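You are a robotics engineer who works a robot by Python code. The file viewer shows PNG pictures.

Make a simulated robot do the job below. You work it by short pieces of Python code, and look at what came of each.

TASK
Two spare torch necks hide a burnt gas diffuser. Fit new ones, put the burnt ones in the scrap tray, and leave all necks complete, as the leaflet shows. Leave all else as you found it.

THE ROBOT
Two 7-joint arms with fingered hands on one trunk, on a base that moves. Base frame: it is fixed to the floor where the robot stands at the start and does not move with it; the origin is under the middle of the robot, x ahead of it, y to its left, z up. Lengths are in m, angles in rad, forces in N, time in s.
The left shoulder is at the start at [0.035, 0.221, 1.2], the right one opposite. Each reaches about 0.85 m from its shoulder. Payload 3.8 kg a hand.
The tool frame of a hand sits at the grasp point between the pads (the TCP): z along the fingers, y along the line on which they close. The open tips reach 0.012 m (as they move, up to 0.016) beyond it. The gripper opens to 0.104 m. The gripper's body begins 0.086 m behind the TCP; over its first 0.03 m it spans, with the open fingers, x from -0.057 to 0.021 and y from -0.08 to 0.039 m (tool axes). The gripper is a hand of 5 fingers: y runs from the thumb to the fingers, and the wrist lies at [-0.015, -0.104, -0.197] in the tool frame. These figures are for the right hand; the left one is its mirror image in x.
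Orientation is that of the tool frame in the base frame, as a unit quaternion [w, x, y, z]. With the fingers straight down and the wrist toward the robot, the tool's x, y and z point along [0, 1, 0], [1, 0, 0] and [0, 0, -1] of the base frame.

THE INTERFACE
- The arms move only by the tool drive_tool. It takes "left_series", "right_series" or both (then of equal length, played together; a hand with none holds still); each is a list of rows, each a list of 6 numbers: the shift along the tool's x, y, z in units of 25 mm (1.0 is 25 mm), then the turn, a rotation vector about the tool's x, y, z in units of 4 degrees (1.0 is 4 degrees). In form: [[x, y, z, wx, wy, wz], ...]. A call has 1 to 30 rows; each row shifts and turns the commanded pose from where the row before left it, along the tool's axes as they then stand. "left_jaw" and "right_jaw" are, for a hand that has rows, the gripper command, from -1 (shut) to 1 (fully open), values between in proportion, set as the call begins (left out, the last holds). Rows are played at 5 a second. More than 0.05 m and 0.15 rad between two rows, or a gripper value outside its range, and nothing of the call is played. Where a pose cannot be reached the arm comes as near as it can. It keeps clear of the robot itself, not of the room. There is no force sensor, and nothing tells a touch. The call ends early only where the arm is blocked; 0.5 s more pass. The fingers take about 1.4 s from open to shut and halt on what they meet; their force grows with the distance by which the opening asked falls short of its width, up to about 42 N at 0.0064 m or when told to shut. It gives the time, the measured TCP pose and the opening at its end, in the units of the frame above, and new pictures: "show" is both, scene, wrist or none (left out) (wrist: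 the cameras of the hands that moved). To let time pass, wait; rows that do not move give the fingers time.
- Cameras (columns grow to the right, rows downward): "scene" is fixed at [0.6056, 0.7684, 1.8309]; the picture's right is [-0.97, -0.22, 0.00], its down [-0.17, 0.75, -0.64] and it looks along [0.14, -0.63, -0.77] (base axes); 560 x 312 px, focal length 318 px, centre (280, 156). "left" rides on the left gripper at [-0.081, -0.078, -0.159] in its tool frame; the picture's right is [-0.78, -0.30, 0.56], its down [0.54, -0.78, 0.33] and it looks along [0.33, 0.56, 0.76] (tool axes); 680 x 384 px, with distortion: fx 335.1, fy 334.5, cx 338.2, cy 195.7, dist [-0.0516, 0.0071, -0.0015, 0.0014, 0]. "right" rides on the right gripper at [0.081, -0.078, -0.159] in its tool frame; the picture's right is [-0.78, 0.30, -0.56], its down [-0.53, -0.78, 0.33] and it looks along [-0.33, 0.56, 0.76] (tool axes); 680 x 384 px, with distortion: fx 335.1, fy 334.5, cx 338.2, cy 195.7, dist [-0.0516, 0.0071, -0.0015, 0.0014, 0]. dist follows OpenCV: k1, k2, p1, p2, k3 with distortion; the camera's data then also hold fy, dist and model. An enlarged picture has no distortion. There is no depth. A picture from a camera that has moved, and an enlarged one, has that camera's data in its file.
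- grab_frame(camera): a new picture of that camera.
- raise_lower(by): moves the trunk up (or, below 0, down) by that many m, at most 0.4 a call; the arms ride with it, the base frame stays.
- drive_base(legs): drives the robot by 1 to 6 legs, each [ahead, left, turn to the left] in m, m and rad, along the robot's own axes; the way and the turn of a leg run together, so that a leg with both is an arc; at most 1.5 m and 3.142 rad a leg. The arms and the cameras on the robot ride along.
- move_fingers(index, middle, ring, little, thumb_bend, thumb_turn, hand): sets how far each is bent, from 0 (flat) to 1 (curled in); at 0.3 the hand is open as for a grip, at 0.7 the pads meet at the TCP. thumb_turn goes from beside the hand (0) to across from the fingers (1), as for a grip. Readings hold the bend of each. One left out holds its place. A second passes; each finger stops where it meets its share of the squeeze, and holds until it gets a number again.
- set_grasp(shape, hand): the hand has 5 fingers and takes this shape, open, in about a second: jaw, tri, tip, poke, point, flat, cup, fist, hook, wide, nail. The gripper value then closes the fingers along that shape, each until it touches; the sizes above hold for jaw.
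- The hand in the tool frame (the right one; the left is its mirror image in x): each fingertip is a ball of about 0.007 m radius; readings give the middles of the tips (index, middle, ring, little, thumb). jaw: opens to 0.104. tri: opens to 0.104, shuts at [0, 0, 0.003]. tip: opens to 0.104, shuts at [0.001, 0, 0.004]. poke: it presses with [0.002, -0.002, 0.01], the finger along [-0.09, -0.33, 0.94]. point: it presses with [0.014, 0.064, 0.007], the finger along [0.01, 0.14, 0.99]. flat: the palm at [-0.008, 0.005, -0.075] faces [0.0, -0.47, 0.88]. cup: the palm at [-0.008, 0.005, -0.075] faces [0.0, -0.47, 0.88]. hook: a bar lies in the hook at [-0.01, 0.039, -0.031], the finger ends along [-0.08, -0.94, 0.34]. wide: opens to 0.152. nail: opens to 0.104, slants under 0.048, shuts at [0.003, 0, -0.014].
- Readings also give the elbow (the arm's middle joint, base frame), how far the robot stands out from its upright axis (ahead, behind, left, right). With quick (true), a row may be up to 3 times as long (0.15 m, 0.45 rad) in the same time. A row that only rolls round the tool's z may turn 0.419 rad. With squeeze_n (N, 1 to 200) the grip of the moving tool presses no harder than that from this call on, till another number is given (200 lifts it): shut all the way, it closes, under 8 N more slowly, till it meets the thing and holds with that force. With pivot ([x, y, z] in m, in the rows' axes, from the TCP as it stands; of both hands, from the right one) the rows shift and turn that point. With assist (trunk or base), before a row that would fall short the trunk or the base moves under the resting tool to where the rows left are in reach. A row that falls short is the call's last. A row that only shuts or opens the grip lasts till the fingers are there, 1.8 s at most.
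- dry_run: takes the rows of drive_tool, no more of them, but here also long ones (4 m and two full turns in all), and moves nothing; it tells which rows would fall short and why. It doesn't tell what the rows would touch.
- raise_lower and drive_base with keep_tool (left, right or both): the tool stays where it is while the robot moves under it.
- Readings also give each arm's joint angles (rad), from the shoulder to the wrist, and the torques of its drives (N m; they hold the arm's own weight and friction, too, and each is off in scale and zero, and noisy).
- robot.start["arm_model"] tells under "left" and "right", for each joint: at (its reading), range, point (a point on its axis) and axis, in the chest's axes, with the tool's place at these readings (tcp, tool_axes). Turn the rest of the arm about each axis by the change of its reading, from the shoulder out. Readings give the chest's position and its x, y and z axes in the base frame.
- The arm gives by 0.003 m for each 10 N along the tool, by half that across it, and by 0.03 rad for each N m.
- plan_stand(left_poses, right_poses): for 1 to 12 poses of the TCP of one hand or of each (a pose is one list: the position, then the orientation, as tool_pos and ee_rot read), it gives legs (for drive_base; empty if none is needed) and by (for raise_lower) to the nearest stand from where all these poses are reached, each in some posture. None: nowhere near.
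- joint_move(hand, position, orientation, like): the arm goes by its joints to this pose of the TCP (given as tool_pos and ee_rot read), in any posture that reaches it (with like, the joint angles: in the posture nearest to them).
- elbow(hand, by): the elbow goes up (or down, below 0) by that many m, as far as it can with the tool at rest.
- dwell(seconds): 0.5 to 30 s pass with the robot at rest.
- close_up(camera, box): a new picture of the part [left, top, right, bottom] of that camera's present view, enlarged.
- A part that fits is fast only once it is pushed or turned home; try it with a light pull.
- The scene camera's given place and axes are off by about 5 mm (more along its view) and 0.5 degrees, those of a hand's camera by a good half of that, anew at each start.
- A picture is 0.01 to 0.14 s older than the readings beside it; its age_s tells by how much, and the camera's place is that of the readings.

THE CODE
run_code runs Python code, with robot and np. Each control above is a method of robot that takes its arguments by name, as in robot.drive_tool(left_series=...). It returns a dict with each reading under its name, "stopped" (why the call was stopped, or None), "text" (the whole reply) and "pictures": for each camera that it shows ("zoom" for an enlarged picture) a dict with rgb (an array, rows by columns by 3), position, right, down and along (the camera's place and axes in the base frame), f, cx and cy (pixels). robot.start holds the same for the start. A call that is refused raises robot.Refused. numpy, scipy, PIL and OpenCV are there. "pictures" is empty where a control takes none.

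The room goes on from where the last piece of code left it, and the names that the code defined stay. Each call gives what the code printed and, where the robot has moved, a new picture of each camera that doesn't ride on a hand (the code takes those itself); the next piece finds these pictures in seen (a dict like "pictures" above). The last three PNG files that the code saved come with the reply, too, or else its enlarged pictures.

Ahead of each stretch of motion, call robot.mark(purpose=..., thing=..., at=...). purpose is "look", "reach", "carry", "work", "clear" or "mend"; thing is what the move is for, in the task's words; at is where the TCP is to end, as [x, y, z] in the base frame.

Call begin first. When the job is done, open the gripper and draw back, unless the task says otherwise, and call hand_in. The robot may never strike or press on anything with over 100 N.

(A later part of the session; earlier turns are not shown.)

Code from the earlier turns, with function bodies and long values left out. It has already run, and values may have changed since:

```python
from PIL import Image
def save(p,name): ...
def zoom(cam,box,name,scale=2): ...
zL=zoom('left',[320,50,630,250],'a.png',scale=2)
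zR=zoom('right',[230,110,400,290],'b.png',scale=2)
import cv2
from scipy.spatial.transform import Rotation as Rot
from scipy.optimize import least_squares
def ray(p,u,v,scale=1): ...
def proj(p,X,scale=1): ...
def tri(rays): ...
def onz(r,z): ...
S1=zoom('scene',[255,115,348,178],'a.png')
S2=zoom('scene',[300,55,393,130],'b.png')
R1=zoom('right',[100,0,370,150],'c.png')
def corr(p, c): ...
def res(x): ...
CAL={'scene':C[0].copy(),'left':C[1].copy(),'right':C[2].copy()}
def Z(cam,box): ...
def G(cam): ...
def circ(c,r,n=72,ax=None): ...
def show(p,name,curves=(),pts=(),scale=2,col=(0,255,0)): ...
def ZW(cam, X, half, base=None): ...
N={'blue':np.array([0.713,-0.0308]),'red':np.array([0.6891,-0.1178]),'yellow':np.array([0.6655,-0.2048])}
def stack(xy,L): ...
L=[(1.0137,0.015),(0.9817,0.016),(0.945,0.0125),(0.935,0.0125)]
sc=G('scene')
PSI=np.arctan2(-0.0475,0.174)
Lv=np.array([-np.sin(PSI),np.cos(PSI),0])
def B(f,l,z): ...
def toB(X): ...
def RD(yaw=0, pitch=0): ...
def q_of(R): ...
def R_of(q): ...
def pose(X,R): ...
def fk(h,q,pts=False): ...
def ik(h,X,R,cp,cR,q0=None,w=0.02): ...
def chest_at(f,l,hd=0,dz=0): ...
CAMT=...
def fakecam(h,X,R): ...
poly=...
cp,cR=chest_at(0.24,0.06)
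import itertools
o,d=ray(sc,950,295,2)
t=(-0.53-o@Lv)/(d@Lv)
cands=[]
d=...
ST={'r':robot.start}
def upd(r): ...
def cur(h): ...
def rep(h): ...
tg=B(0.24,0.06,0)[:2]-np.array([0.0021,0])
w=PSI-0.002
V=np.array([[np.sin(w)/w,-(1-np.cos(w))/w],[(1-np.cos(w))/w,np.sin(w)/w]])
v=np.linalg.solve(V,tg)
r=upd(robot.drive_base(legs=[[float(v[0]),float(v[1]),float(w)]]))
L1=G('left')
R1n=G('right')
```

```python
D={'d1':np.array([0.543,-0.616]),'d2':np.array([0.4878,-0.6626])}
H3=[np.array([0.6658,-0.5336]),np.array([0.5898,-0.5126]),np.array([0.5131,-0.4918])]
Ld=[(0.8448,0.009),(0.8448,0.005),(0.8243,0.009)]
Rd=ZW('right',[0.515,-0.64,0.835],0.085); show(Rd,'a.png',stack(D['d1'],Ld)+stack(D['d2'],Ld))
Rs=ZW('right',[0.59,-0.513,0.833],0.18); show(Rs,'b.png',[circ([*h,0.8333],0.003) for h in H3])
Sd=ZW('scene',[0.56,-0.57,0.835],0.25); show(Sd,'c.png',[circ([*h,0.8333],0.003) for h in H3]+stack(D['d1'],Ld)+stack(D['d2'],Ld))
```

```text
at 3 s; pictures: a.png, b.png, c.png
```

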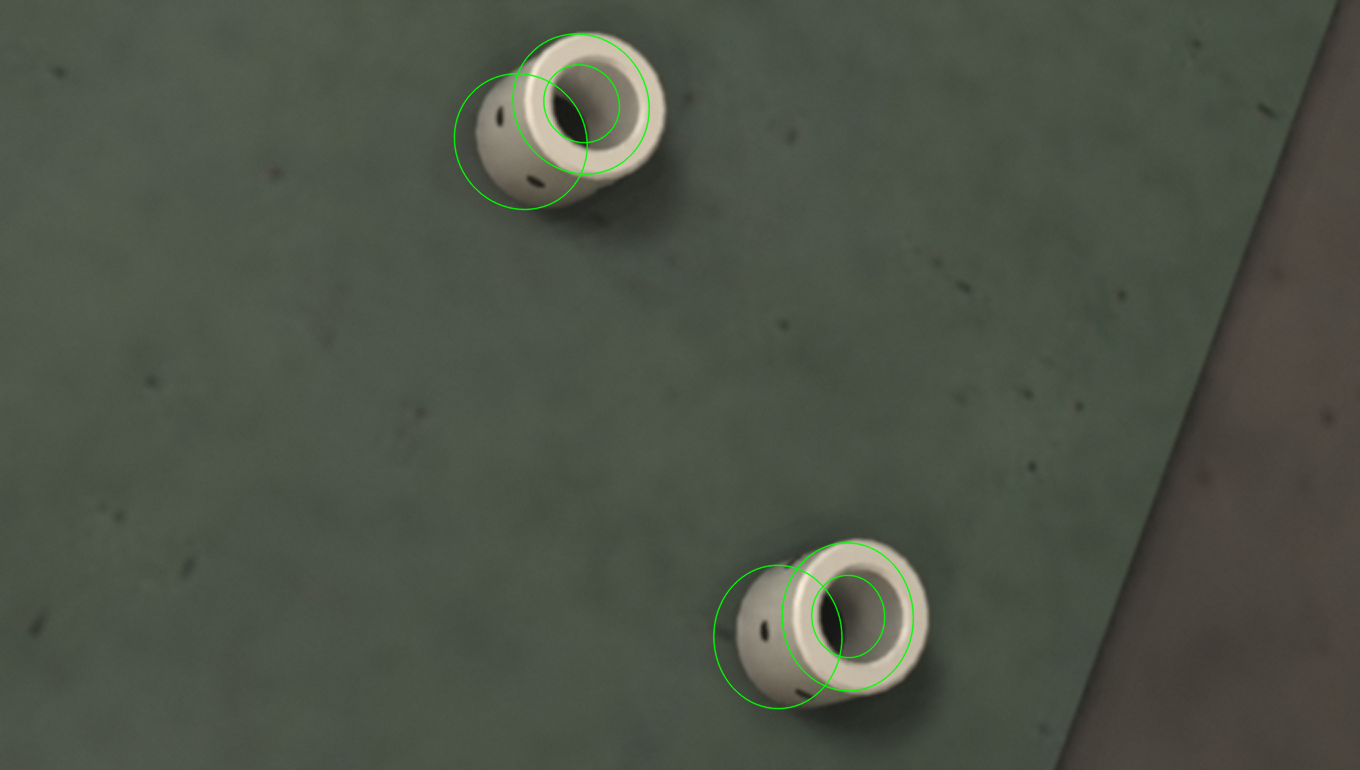

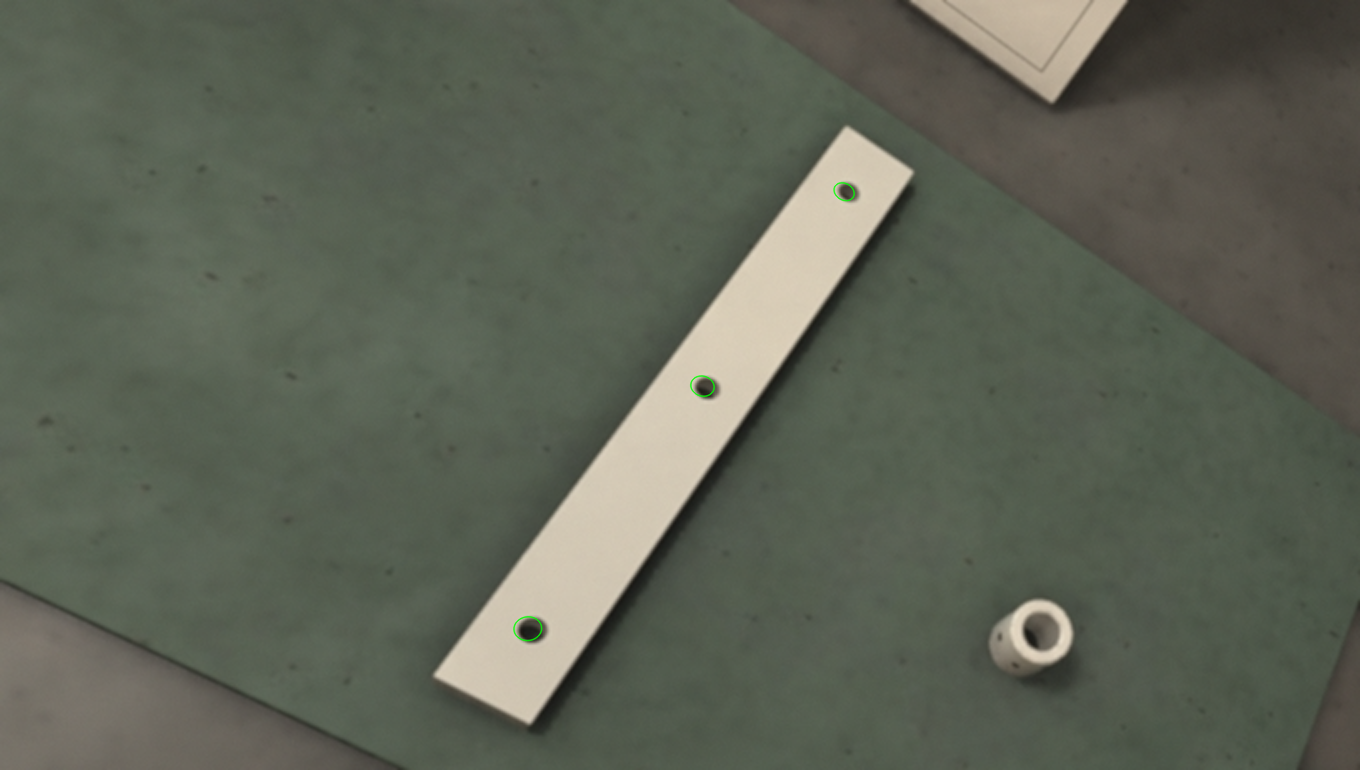

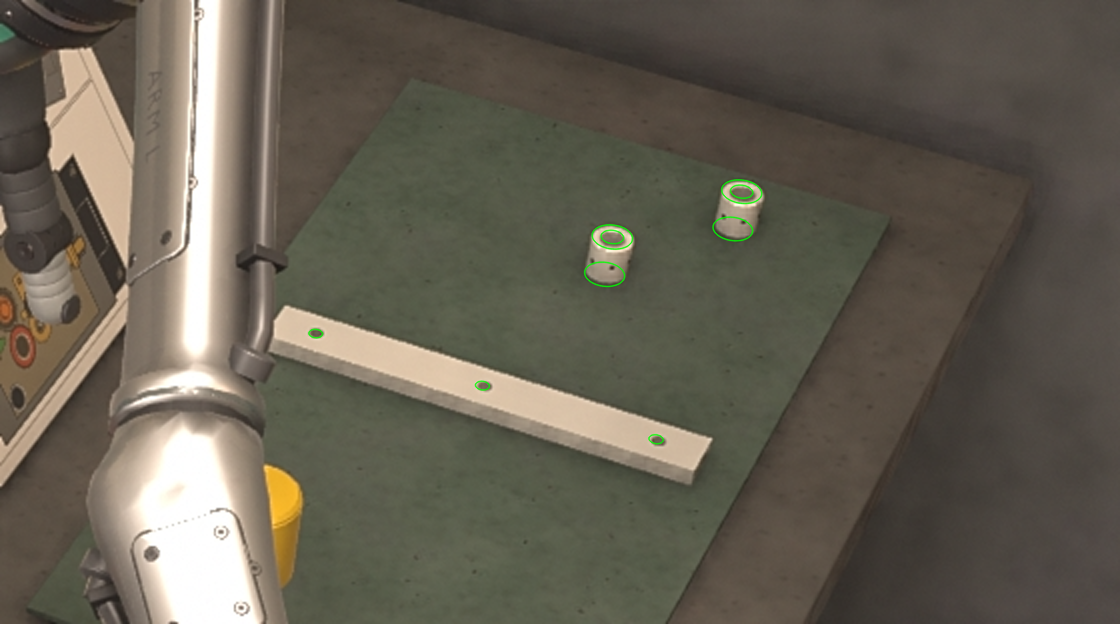

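```python
from scipy.spatial.transform import Slerp
def dense(P,rad=0.03):
    P=[np.array(p,float) for p in P]; out=[P[0]]
    for i in range(1,len(P)-1):
        a,b,c=P[i-1],P[i],P[i+1]; la,lb=np.linalg.norm(b-a),np.linalg.norm(c-b)
        rr=rad[i-1] if hasattr(rad,'__len__') else rad
        r1=min(rr,la*(0.98 if i==1 else 0.5)); r2=min(rr,lb*(0.98 if i==len(P)-2 else 0.5))
        p0=b+(a-b)/max(la,1e-9)*r1; p2=b+(c-b)/max(lb,1e-9)*r2
        for t in np.linspace(0,1,12): out.append((1-t)**2*p0+2*t*(1-t)*b+t*t*p2)
    out.append(P[-1]); out=np.array(out); s=np.r_[0,np.cumsum(np.linalg.norm(np.diff(out,axis=0),axis=1))]
    return out,s
def plan(X0,Ra,vias,Rb,vmax=0.04,v0=0.012,v1=0.008,acc=0.012,rad=0.03,n=None,rwin=(0,1)):
    P,s=dense([X0]+list(vias),rad); Ltot=s[-1]
    ang=np.linalg.norm(Rot.from_matrix(Ra.T@Rb).as_rotvec())
    if Ltot<1e-7:
        n=n or max(1,int(np.ceil(ang/0.1))); fr=np.linspace(0,1,n+1)[1:]
    else:
        g=np.linspace(0,Ltot,400); vv=np.minimum(vmax,np.minimum(np.sqrt(v0**2+2*acc*g),np.sqrt(v1**2+2*acc*(Ltot-g))))
        if ang>1e-6: vv=np.minimum(vv,0.125*Ltot*(rwin[1]-rwin[0])/ang)
        t=np.r_[0,np.cumsum(np.diff(g)/((vv[1:]+vv[:-1])/2))]; n=n or max(1,int(np.ceil(t[-1])))
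        fr=np.interp(np.linspace(0,t[-1],n+1)[1:],t,g)/Ltot
    sl=Slerp([0,1],Rot.from_matrix([Ra,Rb]))
    return [(np.array([np.interp(f*Ltot,s,P[:,k]) for k in range(3)]),sl(np.clip((f-rwin[0])/(rwin[1]-rwin[0]),0,1)).as_matrix()) for f in fr]
def rows_of(X,R,W):
    rows=[]
    for Xn,Rn in W:
        rows.append([float(v) for v in np.r_[R.T@(Xn-X)/0.025,Rot.from_matrix(R.T@Rn).as_rotvec()/np.radians(4)]]); X,R=Xn,Rn
    return rows
def mk(h,vias,Rb=None,**k):
    X,R=cur(h); return rows_of(X,R,plan(X,R,vias,R if Rb is None else Rb,**k))
def jaw_of(w): return float(np.clip(2*w/0.104-1,-1,1))
LOG=[]
def drive(**k):
    r=upd(robot.drive_tool(**k)); LOG.append((k,r['time'],r['left_tool_pos'],r['left_ee_rot'],r['right_tool_pos'],r['right_ee_rot']))
    for h in ('left','right'):
        if h+'_series' in k: rep(h)
    return r
def go(h,vias,Rb=None,w=None,sq=None,**k):
    a={h+'_series':mk(h,vias,Rb,**k)}
    if w is not None: a[h+'_jaw']=jaw_of(w)
    if sq is not None: a['squeeze_n']=sq
    return drive(**a)
def mark(p,t,X): robot.mark(purpose=p,thing=t,at=[float(x) for x in X])
PARK=B(0.66,0.33,1.04); RPARK=RD(-70,20)
c=fakecam('left',PARK,RPARK); print(proj(c,np.array([[*N[k],zz] for k in N for zz in (0.95,1.02)])))
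rl=mk('left',[B(0.78,0.22,1.11),PARK],RPARK,rad=0.1)
rr=mk('right',[B(0.66,-0.2,1.10),np.array([*N['yellow'],1.06])],RD(),rad=0.1)
print(len(rl),len(rr)); n=max(len(rl),len(rr))
rl=mk('left',[B(0.78,0.22,1.11),PARK],RPARK,rad=0.1,n=n); rr=mk('right',[B(0.66,-0.2,1.10),np.array([*N['yellow'],1.06])],RD(),rad=0.1,n=n)
print(robot.dry_run(left_series=rl,right_series=rr)['text'])
```

```text
[[395.4308 164.9013]
 [357.1273 120.478 ]
 [400.8553 114.1924]
 [368.6531  71.4499]
 [404.8231  75.5416]
 [377.0557  35.0588]]
12 13
every row is in reach
left fingertips at the last pose, as now bent (base frame): [[0.722, 0.089, 1.058], [0.739, 0.089, 1.057], [0.756, 0.091, 1.062], [0.77, 0.102, 1.078], [0.719, 0.2, 1.019]]
right fingertips at the last pose, as now bent (base frame): [[0.722, -0.214, 1.058], [0.719, -0.231, 1.057], [0.714, -0.247, 1.061], [0.708, -0.261, 1.08], [0.608, -0.189, 1.059]]
at 3 s; pictures: scene
```

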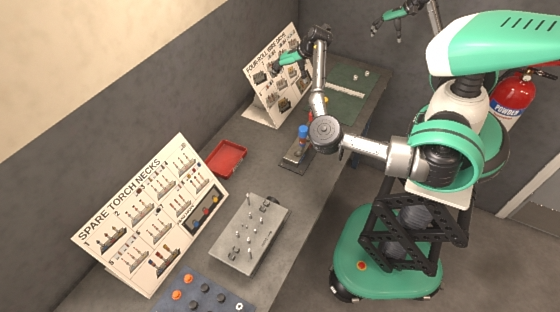

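```python
PARK=B(0.66,0.365,1.03); RPARK=RD(-70,24)
c=fakecam('left',PARK,RPARK); print(proj(c,np.array([[*N[k],zz] for k in N for zz in (0.95,1.02)])))
A=np.array([*N['yellow'],1.055])
mark('reach','yellow cap',A)
r=upd(robot.set_grasp(shape='tri',hand='right')); print(r['right_fingertips'],r['right_bend'],r['right_width'])
rl=mk('left',[B(0.78,0.24,1.11),PARK],RPARK,rad=0.1,n=14); rr=mk('right',[B(0.66,-0.2,1.10),A],RD(),rad=0.1,n=14)
r=drive(left_series=rl,right_series=rr,right_jaw=jaw_of(0.06)); print(r['text'])
L2=G('left'); R2=G('right'); show(L2,'a.png',sum([stack(N[k],L) for k in N],[])); show(R2,'b.png',sum([stack(N[k],L) for k in N],[]))
```

```text
[[400.862  148.5418]
 [364.6266 103.0992]
 [407.7245 105.4115]
 [377.2398  63.087 ]
 [412.8008  72.5459]
 [386.5045  33.2759]]
[[0.0086, 0.0585, 0.0035], [-0.0096, 0.0592, 0.0039], [-0.0242, -0.007, -0.0523], [-0.0364, -0.0091, -0.0547], [-0.0005, -0.0585, 0.0018]] [0.31, 0.3, 0.93, 0.92, 0.3, 0.97] 0.1021
left t 7.3 pos [0.7349 0.1795 1.0298] B [0.6617 0.3667 1.0298] rot [-21.   -14.8   68.72] w 0.1038 q [0.443, 1.682, -0.524, 1.831, 2.721, -0.993, -1.464]
right t 7.3 pos [ 0.667  -0.2045  1.0543] B [ 0.6973 -0.0216  1.0543] rot [ 0.    0.   -0.06] w 0.0586 q [1.121, 0.604, -0.866, 2.168, 0.719, -1.876, 1.072]
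time: 7.3
left_tool_pos: [0.7349, 0.1795, 1.0298]
left_ee_rot: [0.209, 0.977, 0.042, 0.008]
left_width: 0.1038
left_shape: jaw
left_bend: [0.3, 0.3, 0.3, 0.3, 0.3, 0.97]
left_fingertips: [[-0.006, 0.0578, 0.0024], [0.0113, 0.0589, 0.0038], [0.0279, 0.0601, 0.0007], [0.0427, 0.0574, -0.0186], [-0.0006, -0.0594, 0.0023]]
left_joint angles: [0.443, 1.682, -0.524, 1.831, 2.721, -0.993, -1.464]
left_joint torques: [6.57, 10.41, 7.64, -1.12, 0.67, -0.05, -0.01]
left_elbow: [0.4308, 0.476, 1.2248]
right_tool_pos: [0.667, -0.2045, 1.0543]
right_ee_rot: [0.0, 0.794, 0.607, 0.0]
right_width: 0.0586
right_shape: tri
right_bend: [0.47, 0.47, 0.95, 0.96, 0.48, 1.0]
right_fingertips: [[0.0085, 0.0371, 0.0034], [-0.0091, 0.0376, 0.0041], [-0.0247, -0.0068, -0.0549], [-0.0373, -0.0077, -0.062], [0.0005, -0.0374, 0.0035]]
right_joint angles: [1.121, 0.604, -0.866, 2.168, 0.719, -1.876, 1.072]
right_joint torques: [14.75, 1.03, 9.14, 0.96, -0.4, 0.52, -0.13]
right_elbow: [0.4027, -0.4287, 1.0881]
left joints allow a turn about the tool's z of: [2.269, -1.396]
right joints allow a turn about the tool's z of: [2.269, -3.84]
trunk travel left (down, up): [-0.275, 0.181]
robot x, y, heading: [0.2486, -0.0064, -0.269]
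stands out: [0.525, 0.392, 0.573, 0.437]
chest position: [0.2433, -0.0041, 1.2042]
chest axes: [[0.9613, -0.2612, -0.0874], [0.2622, 0.965, 0.0001], [0.0843, -0.023, 0.9962]]
at 7 s; pictures: scene, a.png, b.png
```

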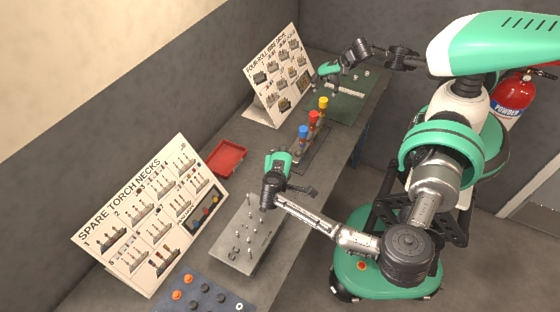

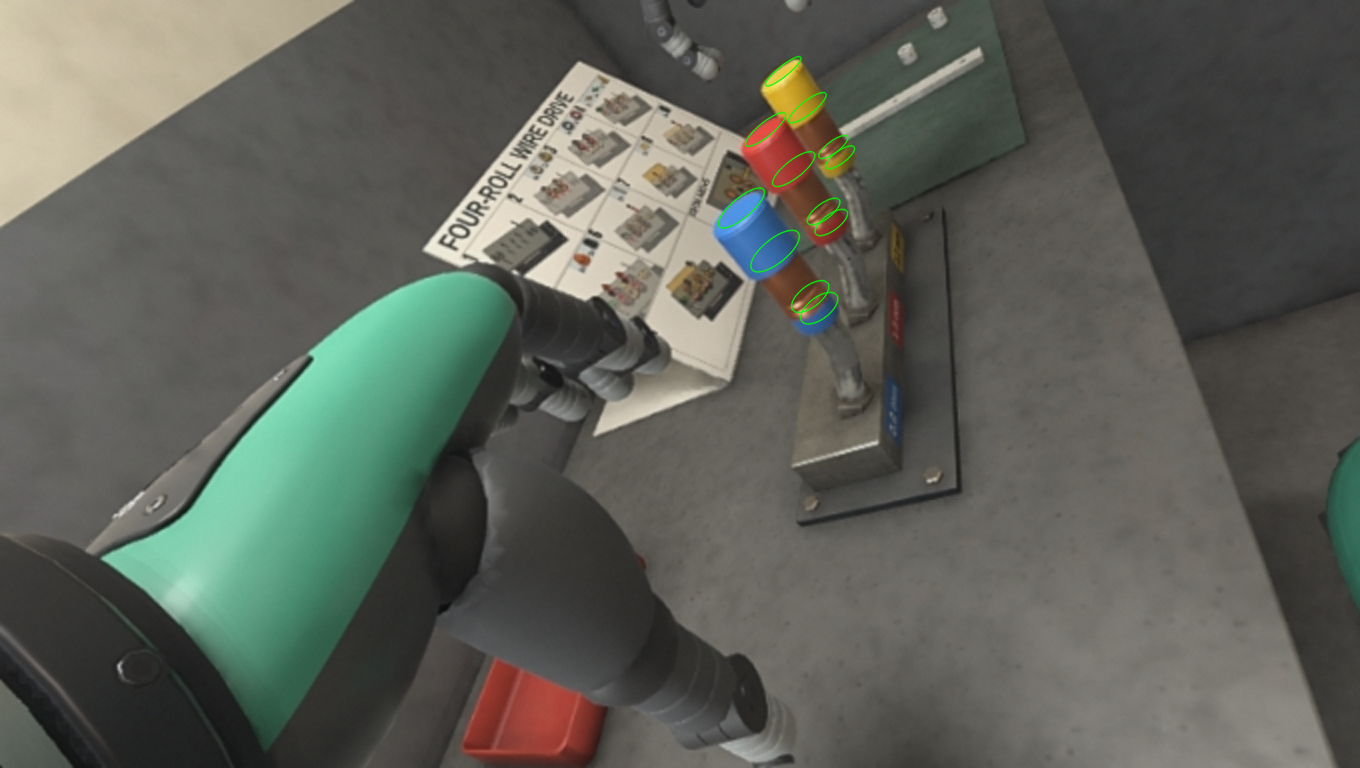

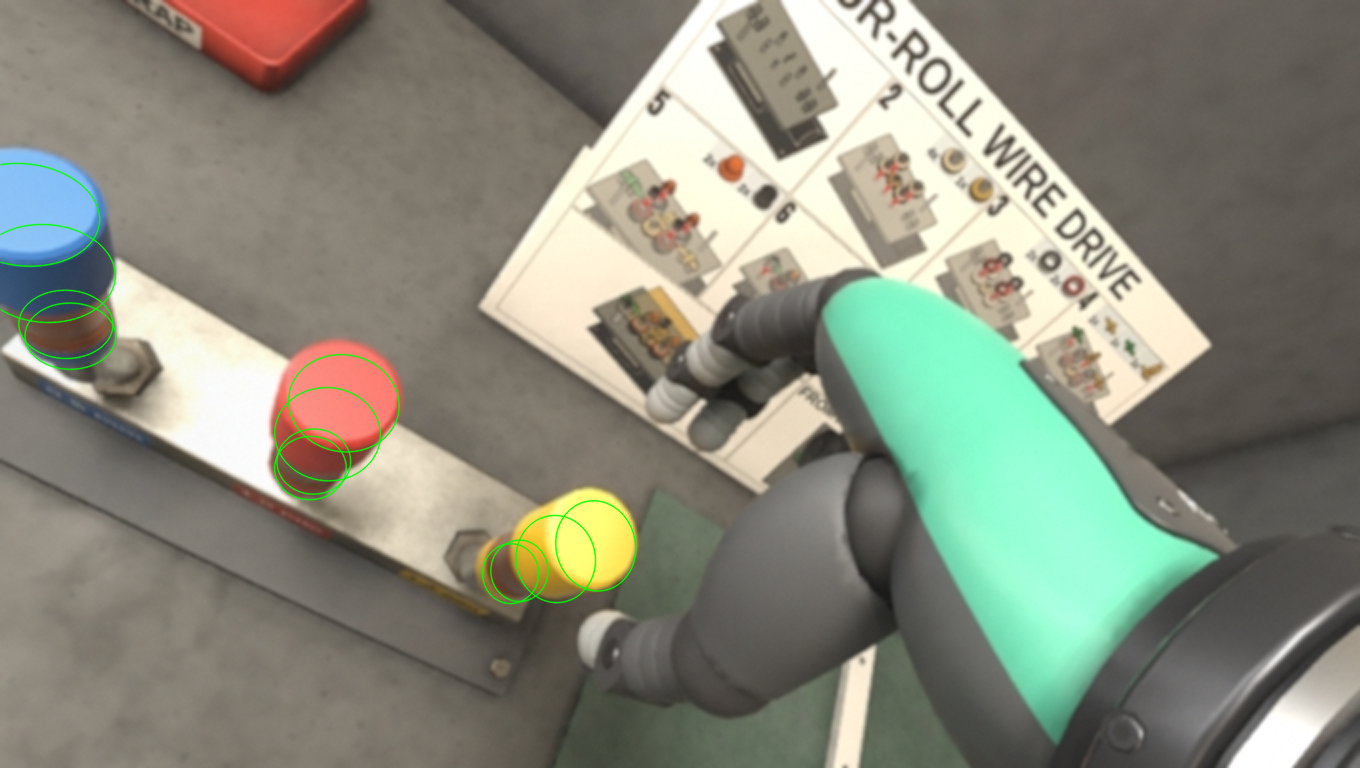

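```python
def tipsW(h):
    X,R=cur(h); return X+np.array(ST['r'][h+'_fingertips'])@R.T
def ball(p,c,r): return circ(c,r,ax=np.array(c)-p['position'])
Ra=Z('right',[235,165,435,345]); tp=tipsW('right'); show(Ra,'a.png',[ball(Ra,tp[i],0.007) for i in (0,1,4)]+stack(N['yellow'],L))
La=Z('left',[310,15,530,175]); show(La,'b.png',[ball(La,tp[i],0.007) for i in (0,1,4)]+sum([stack(N[k],L) for k in N],[]))
Sa=ZW('scene',[*N['red'],1.0],0.18); show(Sa,'c.png',[ball(Sa,tp[i],0.007) for i in (0,1,4)]+sum([stack(N[k],L) for k in N],[]))
```

```text
at 7 s; pictures: a.png, b.png, c.png
```

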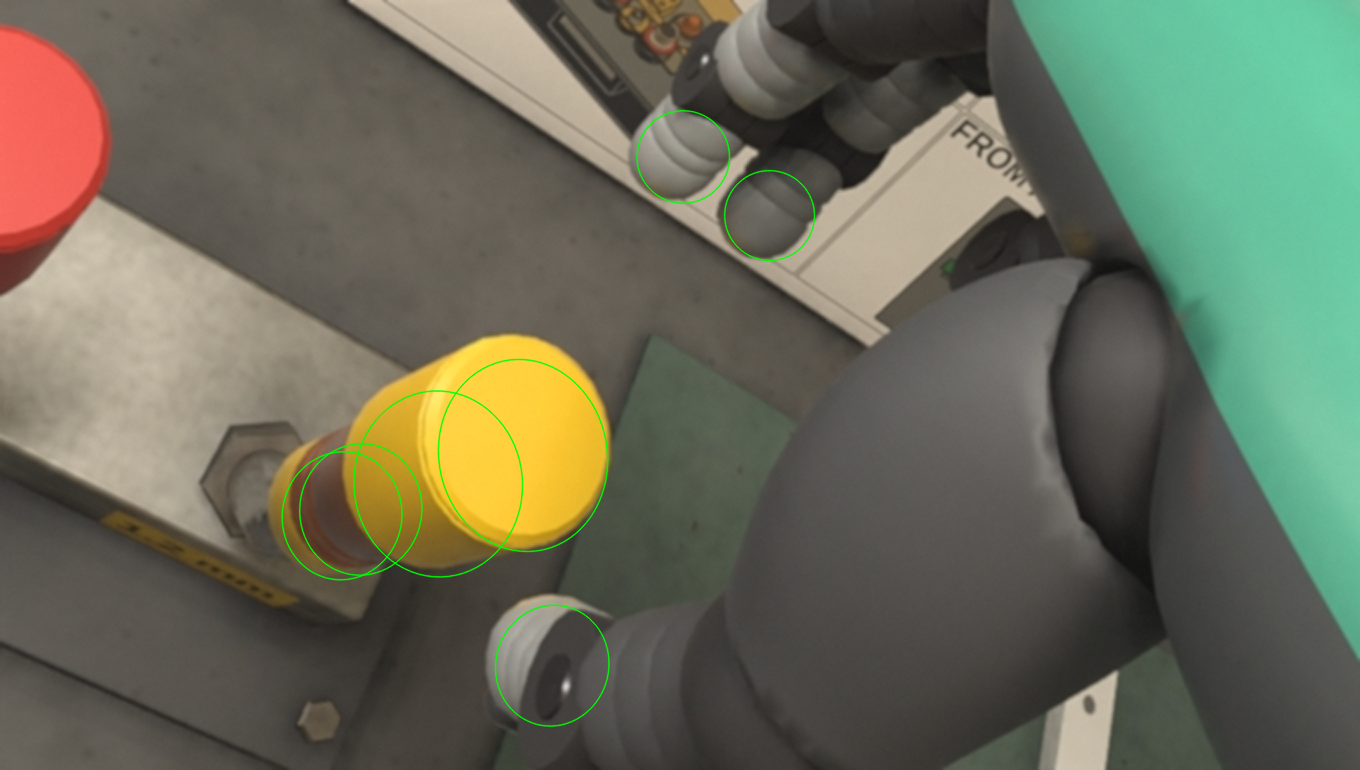

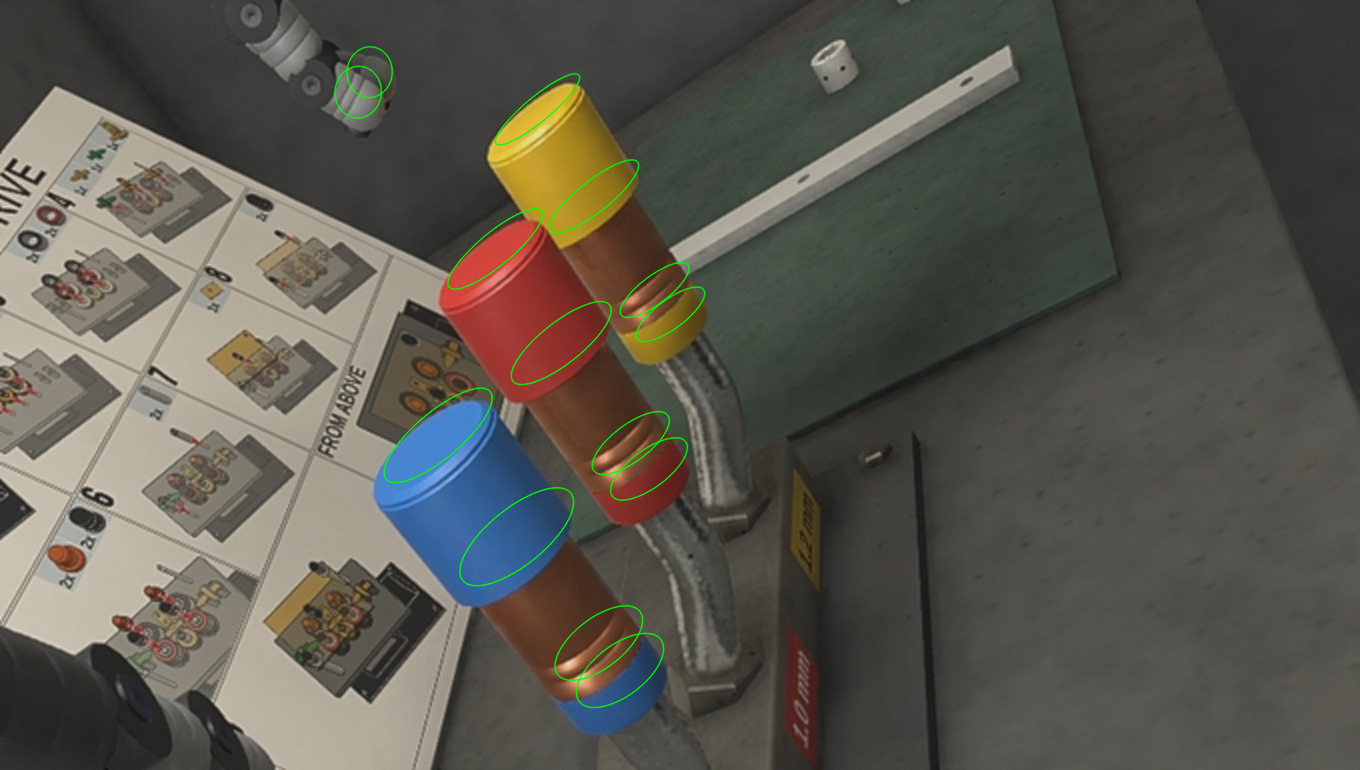

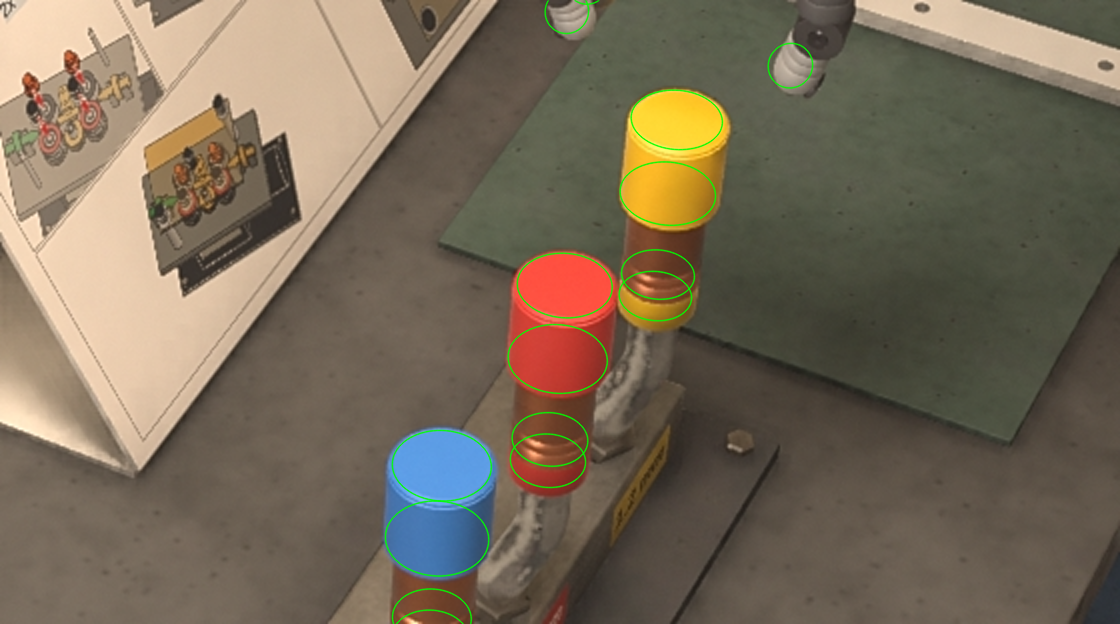

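```python
from scipy.ndimage import map_coordinates, gaussian_filter1d
from scipy.spatial import ConvexHull
def rawpic(p):
    if 'raw' in p: q=dict(p['raw']); q['rgb']=p['rgb']; return q
    return p
def basis(ax):
    ax=np.array(ax,float)/np.linalg.norm(ax); a=np.cross([0,1.,0],ax); a/=np.linalg.norm(a); return a,np.cross(ax,a),ax
TT=np.linspace(0,2*np.pi,96,endpoint=False); CS=np.c_[np.cos(TT),np.sin(TT)]
def body(c,prof,ax=(0,0,1)):
    a,b,w=basis(ax); return np.vstack([np.array(c)+z*w+r*(CS@np.array([a,b])) for z,r in prof])
def hull(p,P):
    uv=proj(p,P); h=ConvexHull(uv); return uv[h.vertices],h.equations
def hull_samples(p,P,step=4):
    V,_=hull(p,P); V=np.vstack([V,V[:1]]); d=np.diff(V,axis=0); l=np.linalg.norm(d,axis=1); s=np.r_[0,np.cumsum(l)]
    g=np.arange(0,s[-1],step); i=np.searchsorted(s,g,side='right')-1
    pts=V[i]+d[i]*((g-s[i])/l[i])[:,None]; n=np.c_[d[i,1],-d[i,0]]/l[i][:,None]
    return pts,n
def edges(p,pts,n,w=8,thr=4,chan=None,sign=0):
    im=p['rgb'].astype(float)
    if chan is not None: im=chan(im)[...,None]
    t=np.arange(-w-3,w+3.01,0.5); out=[]; H,W=im.shape[:2]
    for P,nn in zip(pts,n):
        tg=np.array([-nn[1],nn[0]]); 
        if not(4<P[0]<W-5 and 4<P[1]<H-5): continue
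        xy=P[None,None]+t[:,None,None]*nn+np.array([-1.5,0,1.5])[None,:,None]*tg
        pr=np.stack([map_coordinates(im[...,c],[xy[...,1],xy[...,0]],order=1,mode='nearest').mean(1) for c in range(im.shape[2])],1)
        g=gaussian_filter1d(pr,1.6,axis=0,order=1)*2
        g=np.linalg.norm(g,axis=1) if sign==0 else sign*g[:,0]
        g2=g*np.exp(-0.5*(t/(1.2*w))**2); g2[:6]=0; g2[-6:]=0; k=int(np.argmax(g2))
        if g[k]<thr or k<=6 or k>=len(t)-7: continue
        den=g[k-1]-2*g[k]+g[k+1]; dk=np.clip(0.5*(g[k-1]-g[k+1])/den,-1,1) if den<0 else 0
        out.append(P+(t[k]+0.5*dk)*nn)
    return np.array(out).reshape(-1,2)
def hdist(p,P,E):
    _,eq=hull(p,P); return (E@eq[:,:2].T+eq[:,2]).max(1)
def drawE(p,name,items,scale=2):
    im=cv2.resize(p['rgb'],None,fx=scale,fy=scale,interpolation=cv2.INTER_CUBIC).copy()
    for P,E in items:
        if P is not None:
            V,_=hull(p,P); cv2.polylines(im,[(((V+0.5)*scale-0.5)*16).astype(np.int32)],True,(0,255,0),1,cv2.LINE_AA,4)
        if E is not None:
            for e in E: cv2.circle(im,tuple((((e+0.5)*scale-0.5)*16).astype(int).tolist()),20,(255,0,255),-1,cv2.LINE_AA,4)
    if name: Image.fromarray(im).save(name)
    return im
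print(proj(Ra,np.array([[*h,0.8333] for h in H3]),2))
Rb=Z('right',[0,60,230,260]); Lb=Z('left',[370,150,520,280]); show(Rb,'a.png'); show(Lb,'b.png')
```

```text
[[1089.0061  713.4328]
 [1055.2846  950.4591]
 [1015.1494 1239.054 ]]
at 7 s; pictures: a.png, b.png
```

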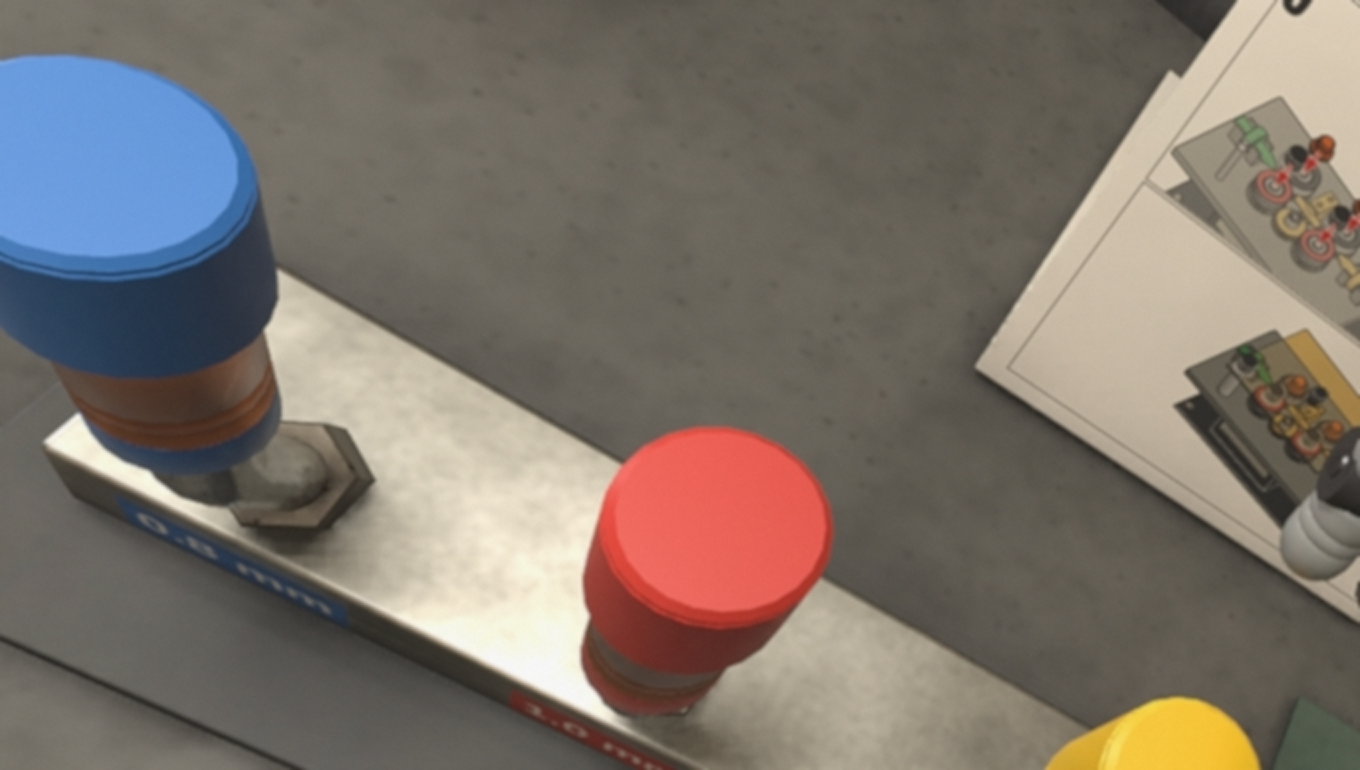

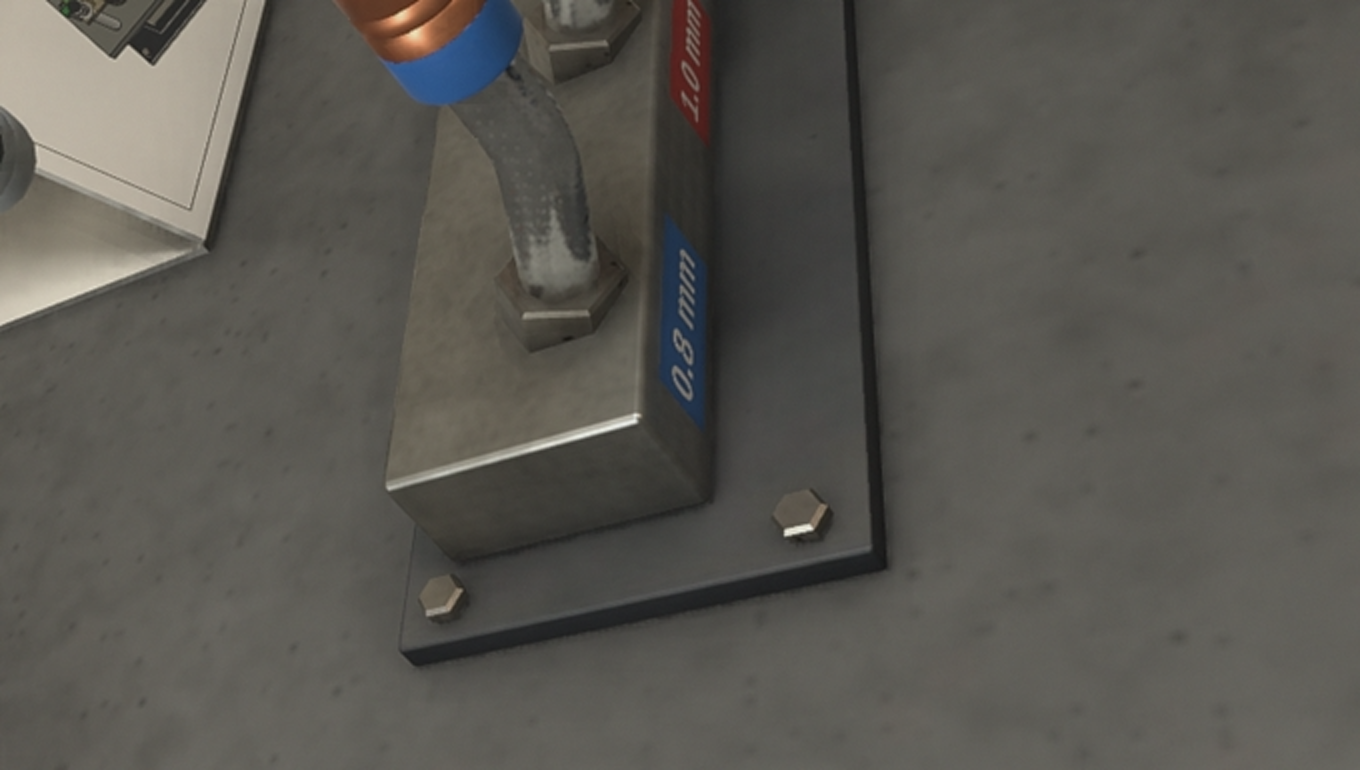

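```python
PIC={} # name -> (rawpic, cam, rest id)
def reg(n,p,cam,rest): PIC[n]=(rawpic(p),cam,rest)
for n,p,c,t in [('S1',S1,'scene',None),('S2',S2,'scene',None),('Sd',Sd,'scene',None),('Sa',Sa,'scene',None),('zL',zL,'left','L0'),('R1',R1,'right','R0'),('zR',zR,'right','R0'),
  ('L1',L1,'left','L1'),('R1n',R1n,'right','R1'),('Rd',Rd,'right','R1'),('Rs',Rs,'right','R1'),('La',La,'left','L2'),('Lb',Lb,'left','L2'),('Ra',Ra,'right','R2'),('Rb',Rb,'right','R2')]: reg(n,p,c,t)
OB={
'bolt_nearR':[('S1',829,112),('zL',1175,476),('R1',298,193),('La',874,452),('Ra',319,720),('Sa',740,438)],
'bolt_farR':[('zL',1059,249),('R1',521,115),('L1',1148,634),('R1n',13,41)],
'bolt_nearL':[('S1',553,557),('zL',316,715),('Lb',799,508)],
'bolt_farL':[('S1',366,479),('Lb',440,593)],
'plate_nearR':[('S1',863,116),('zL',1233,510),('R1',285,247),('La',911,431)],
'plate_nearL':[('S1',571,594),('zL',306,750),('Lb',872,548)],
'plate_farL':[('S1',329,494),('Lb',400,650)],
'plate_farR':[('zL',1079,215),('R1',565,141),('L1',1152,607),('R1n',49,52)],
'mat_farL':[('S2',200,455),('zL',1172,34),('R1',771,209),('L1',1172,473),('R1n',189,57),('Ra',651,335),('Rb',1301,699)],
'mat_nearL':[('S2',604,592),('R1',178,488),('La',1116,273)],
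'leaf_L':[('S1',324,138),('zL',623,164),('L1',867,544),('Rb',976,367),('Lb',205,241)],
'leaf_R':[('S2',315,186),('R1',1297,682),('Rs',1054,102)],
'hole_far':[('S2',415,248),('zR',720,119),('Rs',847,193),('Sd',316,333),('Ra',1089,705)],
'hole_mid':[('zR',611,224),('Rs',706,388),('Sd',483,385),('La',803,178)],
'hole_near':[('zR',479,352),('Rs',530,630),('Sd',657,440),('La',966,82)],
'd1':[('S2',636,176),('zR',805,459),('Rd',595,104),('Sd',612,236),('La',829,50)],
'd2':[('S2',733,143),('zR',861,648),('Rd',861,616),('Sd',742,191)],
'strip_c':[('S2',392,228),('zR',764,117),('Rs',914,172)],
'strip_c2':[('S2',376,252),('zR',726,73),('Rs',847,126)],
}
names=list(OB); rests=['L0','L1','L2','R0','R1','R2']; cams=['scene','left','right']
groups=[['bolt_nearR','bolt_farR','bolt_nearL','bolt_farL'],['plate_nearR','plate_nearL','plate_farR','plate_farL'],['mat_farL','mat_nearL'],['leaf_L','leaf_R'],['d1','d2'],['hole_far','hole_mid','hole_near','strip_c','strip_c2']]
def unpack(x):
    Cc=dict(zip(cams,x[:18].reshape(3,6))); Cr=dict(zip(rests,x[18:54].reshape(6,6))); k=54
    X=x[k:k+3*len(names)].reshape(-1,3); k+=3*len(names); return Cc,Cr,X,x[k:]
def picof(n,Cc,Cr):
    p,c,t=PIC[n]; return corr(p,Cc[c]+(Cr[t] if t else 0))
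def capbody(g,i): # g: x,y,yaw,ztop,r,h,chamfer,pitch
    c=np.array([g[0],g[1],g[3]])+(1-i)*g[7]*np.array([-np.sin(g[2]),np.cos(g[2]),0])
    return body(c,[(0,g[4]-g[6]),(-g[6],g[4]),(-g[5],g[4])])
CAPE=[]; TIPE=[]
tipT=np.array(ST['r']['right_fingertips']); XR2,RR2=cur('right')
def sphere(p,c,r): return ball(p,c,r)[:-1]
def res2(x):
    Cc,Cr,X,g=unpack(x); r=[]; P={n:picof(n,Cc,Cr) for n in PIC}
    for i,k in enumerate(names):
        for n,u,v in OB[k]: r+=list((proj(P[n],X[i],2)[0]-[u,v])/1.5)
    r+=list(Cc['scene']/np.array([.004,.004,.008,.006,.006,.006]))
    for c in ('left','right'): r+=list(Cc[c]/np.array([.003,.003,.004,.005,.005,.005]))
    for t in rests: r+=list(Cr[t]/np.array([.0006]*3+[.0015]*3))
    for gg in groups:
        zs=np.array([X[names.index(k),2] for k in gg]); r+=list((zs-zs.mean())/0.0003)
    for n,i,E in CAPE: r+=list(hdist(P[n],capbody(g,i),E)/0.5/np.sqrt(len(E)/8))
    for n,i,E in TIPE:
        p=corr(PIC[n][0],Cc['right']); r+=list(hdist(p,sphere(p,XR2+RR2@tipT[i],g[8]),E)/2.0/np.sqrt(len(E)/3))
    r+=[(g[8]-0.007)/0.0005,(g[6]-0.0015)/0.0005,(g[7]-0.09)/0.001,(g[4]-0.0165)/0.002,(g[5]-0.032)/0.003,(g[0]-0.689)/0.02,(g[1]+0.118)/0.02,(g[2]-PSI)/0.1,(g[3]-1.013)/0.02]
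    return np.array(r)
X0=np.array([tri([ray(corr(PIC[n][0],CAL[PIC[n][1]]),u,v,2) for n,u,v in OB[k]])[0] for k in names])
x=np.r_[CAL['scene'],CAL['left'],CAL['right'],np.zeros(36),X0.ravel(),0.6891,-0.1178,PSI,1.0137,0.0165,0.032,0.0015,0.09,0.007]
x=least_squares(res2,x,x_scale=0.002,loss='soft_l1').x
for it,w in enumerate((8,4,3)):
    Cc,Cr,X,g=unpack(x); CAPE=[]; TIPE=[]
    for n,idx in [('zL',(1,2)),('Sa',(0,1,2)),('S1',(0,)),('La',(0,1,2)),('Ra',(2,)),('Rb',(0,1))]:
        p=picof(n,Cc,Cr)
        for i in idx: CAPE.append((n,i,edges(p,*hull_samples(p,capbody(g,i),5),w=w)))
    p=corr(PIC['Ra'][0],Cc['right'])
    for i in (0,1):
        pts,nn=hull_samples(p,sphere(p,XR2+RR2@tipT[i],0.007),3); m=nn@np.array([-0.55,0.83])>0.15
        TIPE.append(('Ra',i,edges(p,pts[m],nn[m],w=6)))
    s=least_squares(res2,x,x_scale=0.002,loss='soft_l1'); x=s.x; print(s.cost)
Cc,Cr,X,g=unpack(x); print(Cc);print(Cr);print(g)
for k,v in zip(names,X): print(k,v,toB(v))
p=picof('Ra',Cc,Cr); p2=corr(PIC['Ra'][0],Cc['right'])
drawE(p,'a.png',[(capbody(g,i),E) for n,i,E in CAPE if n=='Ra']+[(sphere(p2,XR2+RR2@tipT[i],g[8]),E) for n,i,E in TIPE]+[(sphere(p2,XR2+RR2@tipT[4],g[8]),None)])
p=picof('La',Cc,Cr); _=drawE(p,'b.png',[(capbody(g,i),E) for n,i,E in CAPE if n=='La']+[(sphere(p,XR2+RR2@tipT[i],g[8]),None) for i in (0,1)])
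p=picof('Sa',Cc,Cr); _=drawE(p,'c.png',[(capbody(g,i),E) for n,i,E in CAPE if n=='Sa']+[(sphere(p,XR2+RR2@tipT[i],g[8]),None) for i in (0,1,4)])
```

```text
348.3257920893036
85.30083923048552
48.39114140340007
{'scene': array([-0.0055, -0.0012, -0.0009, -0.0064, -0.0065,  0.0081]), 'left': array([-0.0019,  0.    ,  0.0001, -0.0003,  0.0028, -0.0002]), 'right': array([ 0.0025, -0.0009, -0.001 ,  0.0007,  0.0027,  0.0023])}
{'L0': array([ 0.    ,  0.0003, -0.0004, -0.0012,  0.0009, -0.0003]), 'L1': array([-0.    , -0.0002,  0.0002,  0.0003, -0.0004, -0.0004]), 'L2': array([-0.0001, -0.0001,  0.0002,  0.0006, -0.0001,  0.0007]), 'R0': array([ 0.0001,  0.0002, -0.0003, -0.0005,  0.0001, -0.0004]), 'R1': array([-0.0002, -0.0003,  0.0004,  0.0005, -0.0003,  0.0002]), 'R2': array([-0.0003,  0.0001, -0.    ,  0.0002, -0.0002,  0.0004])}
[ 0.6919 -0.117  -0.2713  1.0164  0.0167  0.0342  0.0018  0.0902  0.0069]
bolt_nearR [ 0.633  -0.2461  0.8323] [ 0.6755 -0.0707  0.8323]
bolt_farR [ 0.7141 -0.2689  0.8324] [ 0.7597 -0.0713  0.8324]
bolt_nearL [0.7078 0.0238 0.8324] [0.6765 0.2093 0.8324]
bolt_farL [0.789  0.0015 0.8324] [0.7608 0.2092 0.8324]
plate_nearR [ 0.6185 -0.2521  0.827 ] [ 0.6631 -0.0803  0.827 ]
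plate_nearL [0.6986 0.036  0.827 ] [0.6645 0.2187 0.827 ]
plate_farL [0.8036 0.0073 0.8271] [0.7733 0.2187 0.8271]
plate_farR [ 0.7228 -0.2813  0.8271] [ 0.7713 -0.0811  0.8271]
mat_farL [ 0.7637 -0.34    0.8235] [ 0.8263 -0.1268  0.8235]
mat_nearL [ 0.5338 -0.2768  0.8235] [ 0.5879 -0.1264  0.8235]
leaf_L [ 0.8513 -0.1891  0.8251] [0.8711 0.0417 0.8251]
leaf_R [ 0.7385 -0.5942  0.8252] [ 0.8689 -0.3787  0.8252]
hole_far [ 0.6685 -0.5362  0.8323] [ 0.7861 -0.3413  0.8323]
hole_mid [ 0.5918 -0.5149  0.8323] [ 0.7065 -0.3409  0.8323]
hole_near [ 0.5147 -0.4935  0.8323] [ 0.6265 -0.3405  0.8323]
d1 [ 0.5452 -0.6195  0.8433] [ 0.6891 -0.4541  0.8433]
d2 [ 0.4895 -0.6663  0.8433] [ 0.6477 -0.5138  0.8433]
strip_c [ 0.6847 -0.5535  0.8323] [ 0.8063 -0.3536  0.8323]
strip_c2 [ 0.6914 -0.5304  0.8322] [ 0.8067 -0.3296  0.8322]
at 7 s; pictures: a.png, b.png, c.png
```

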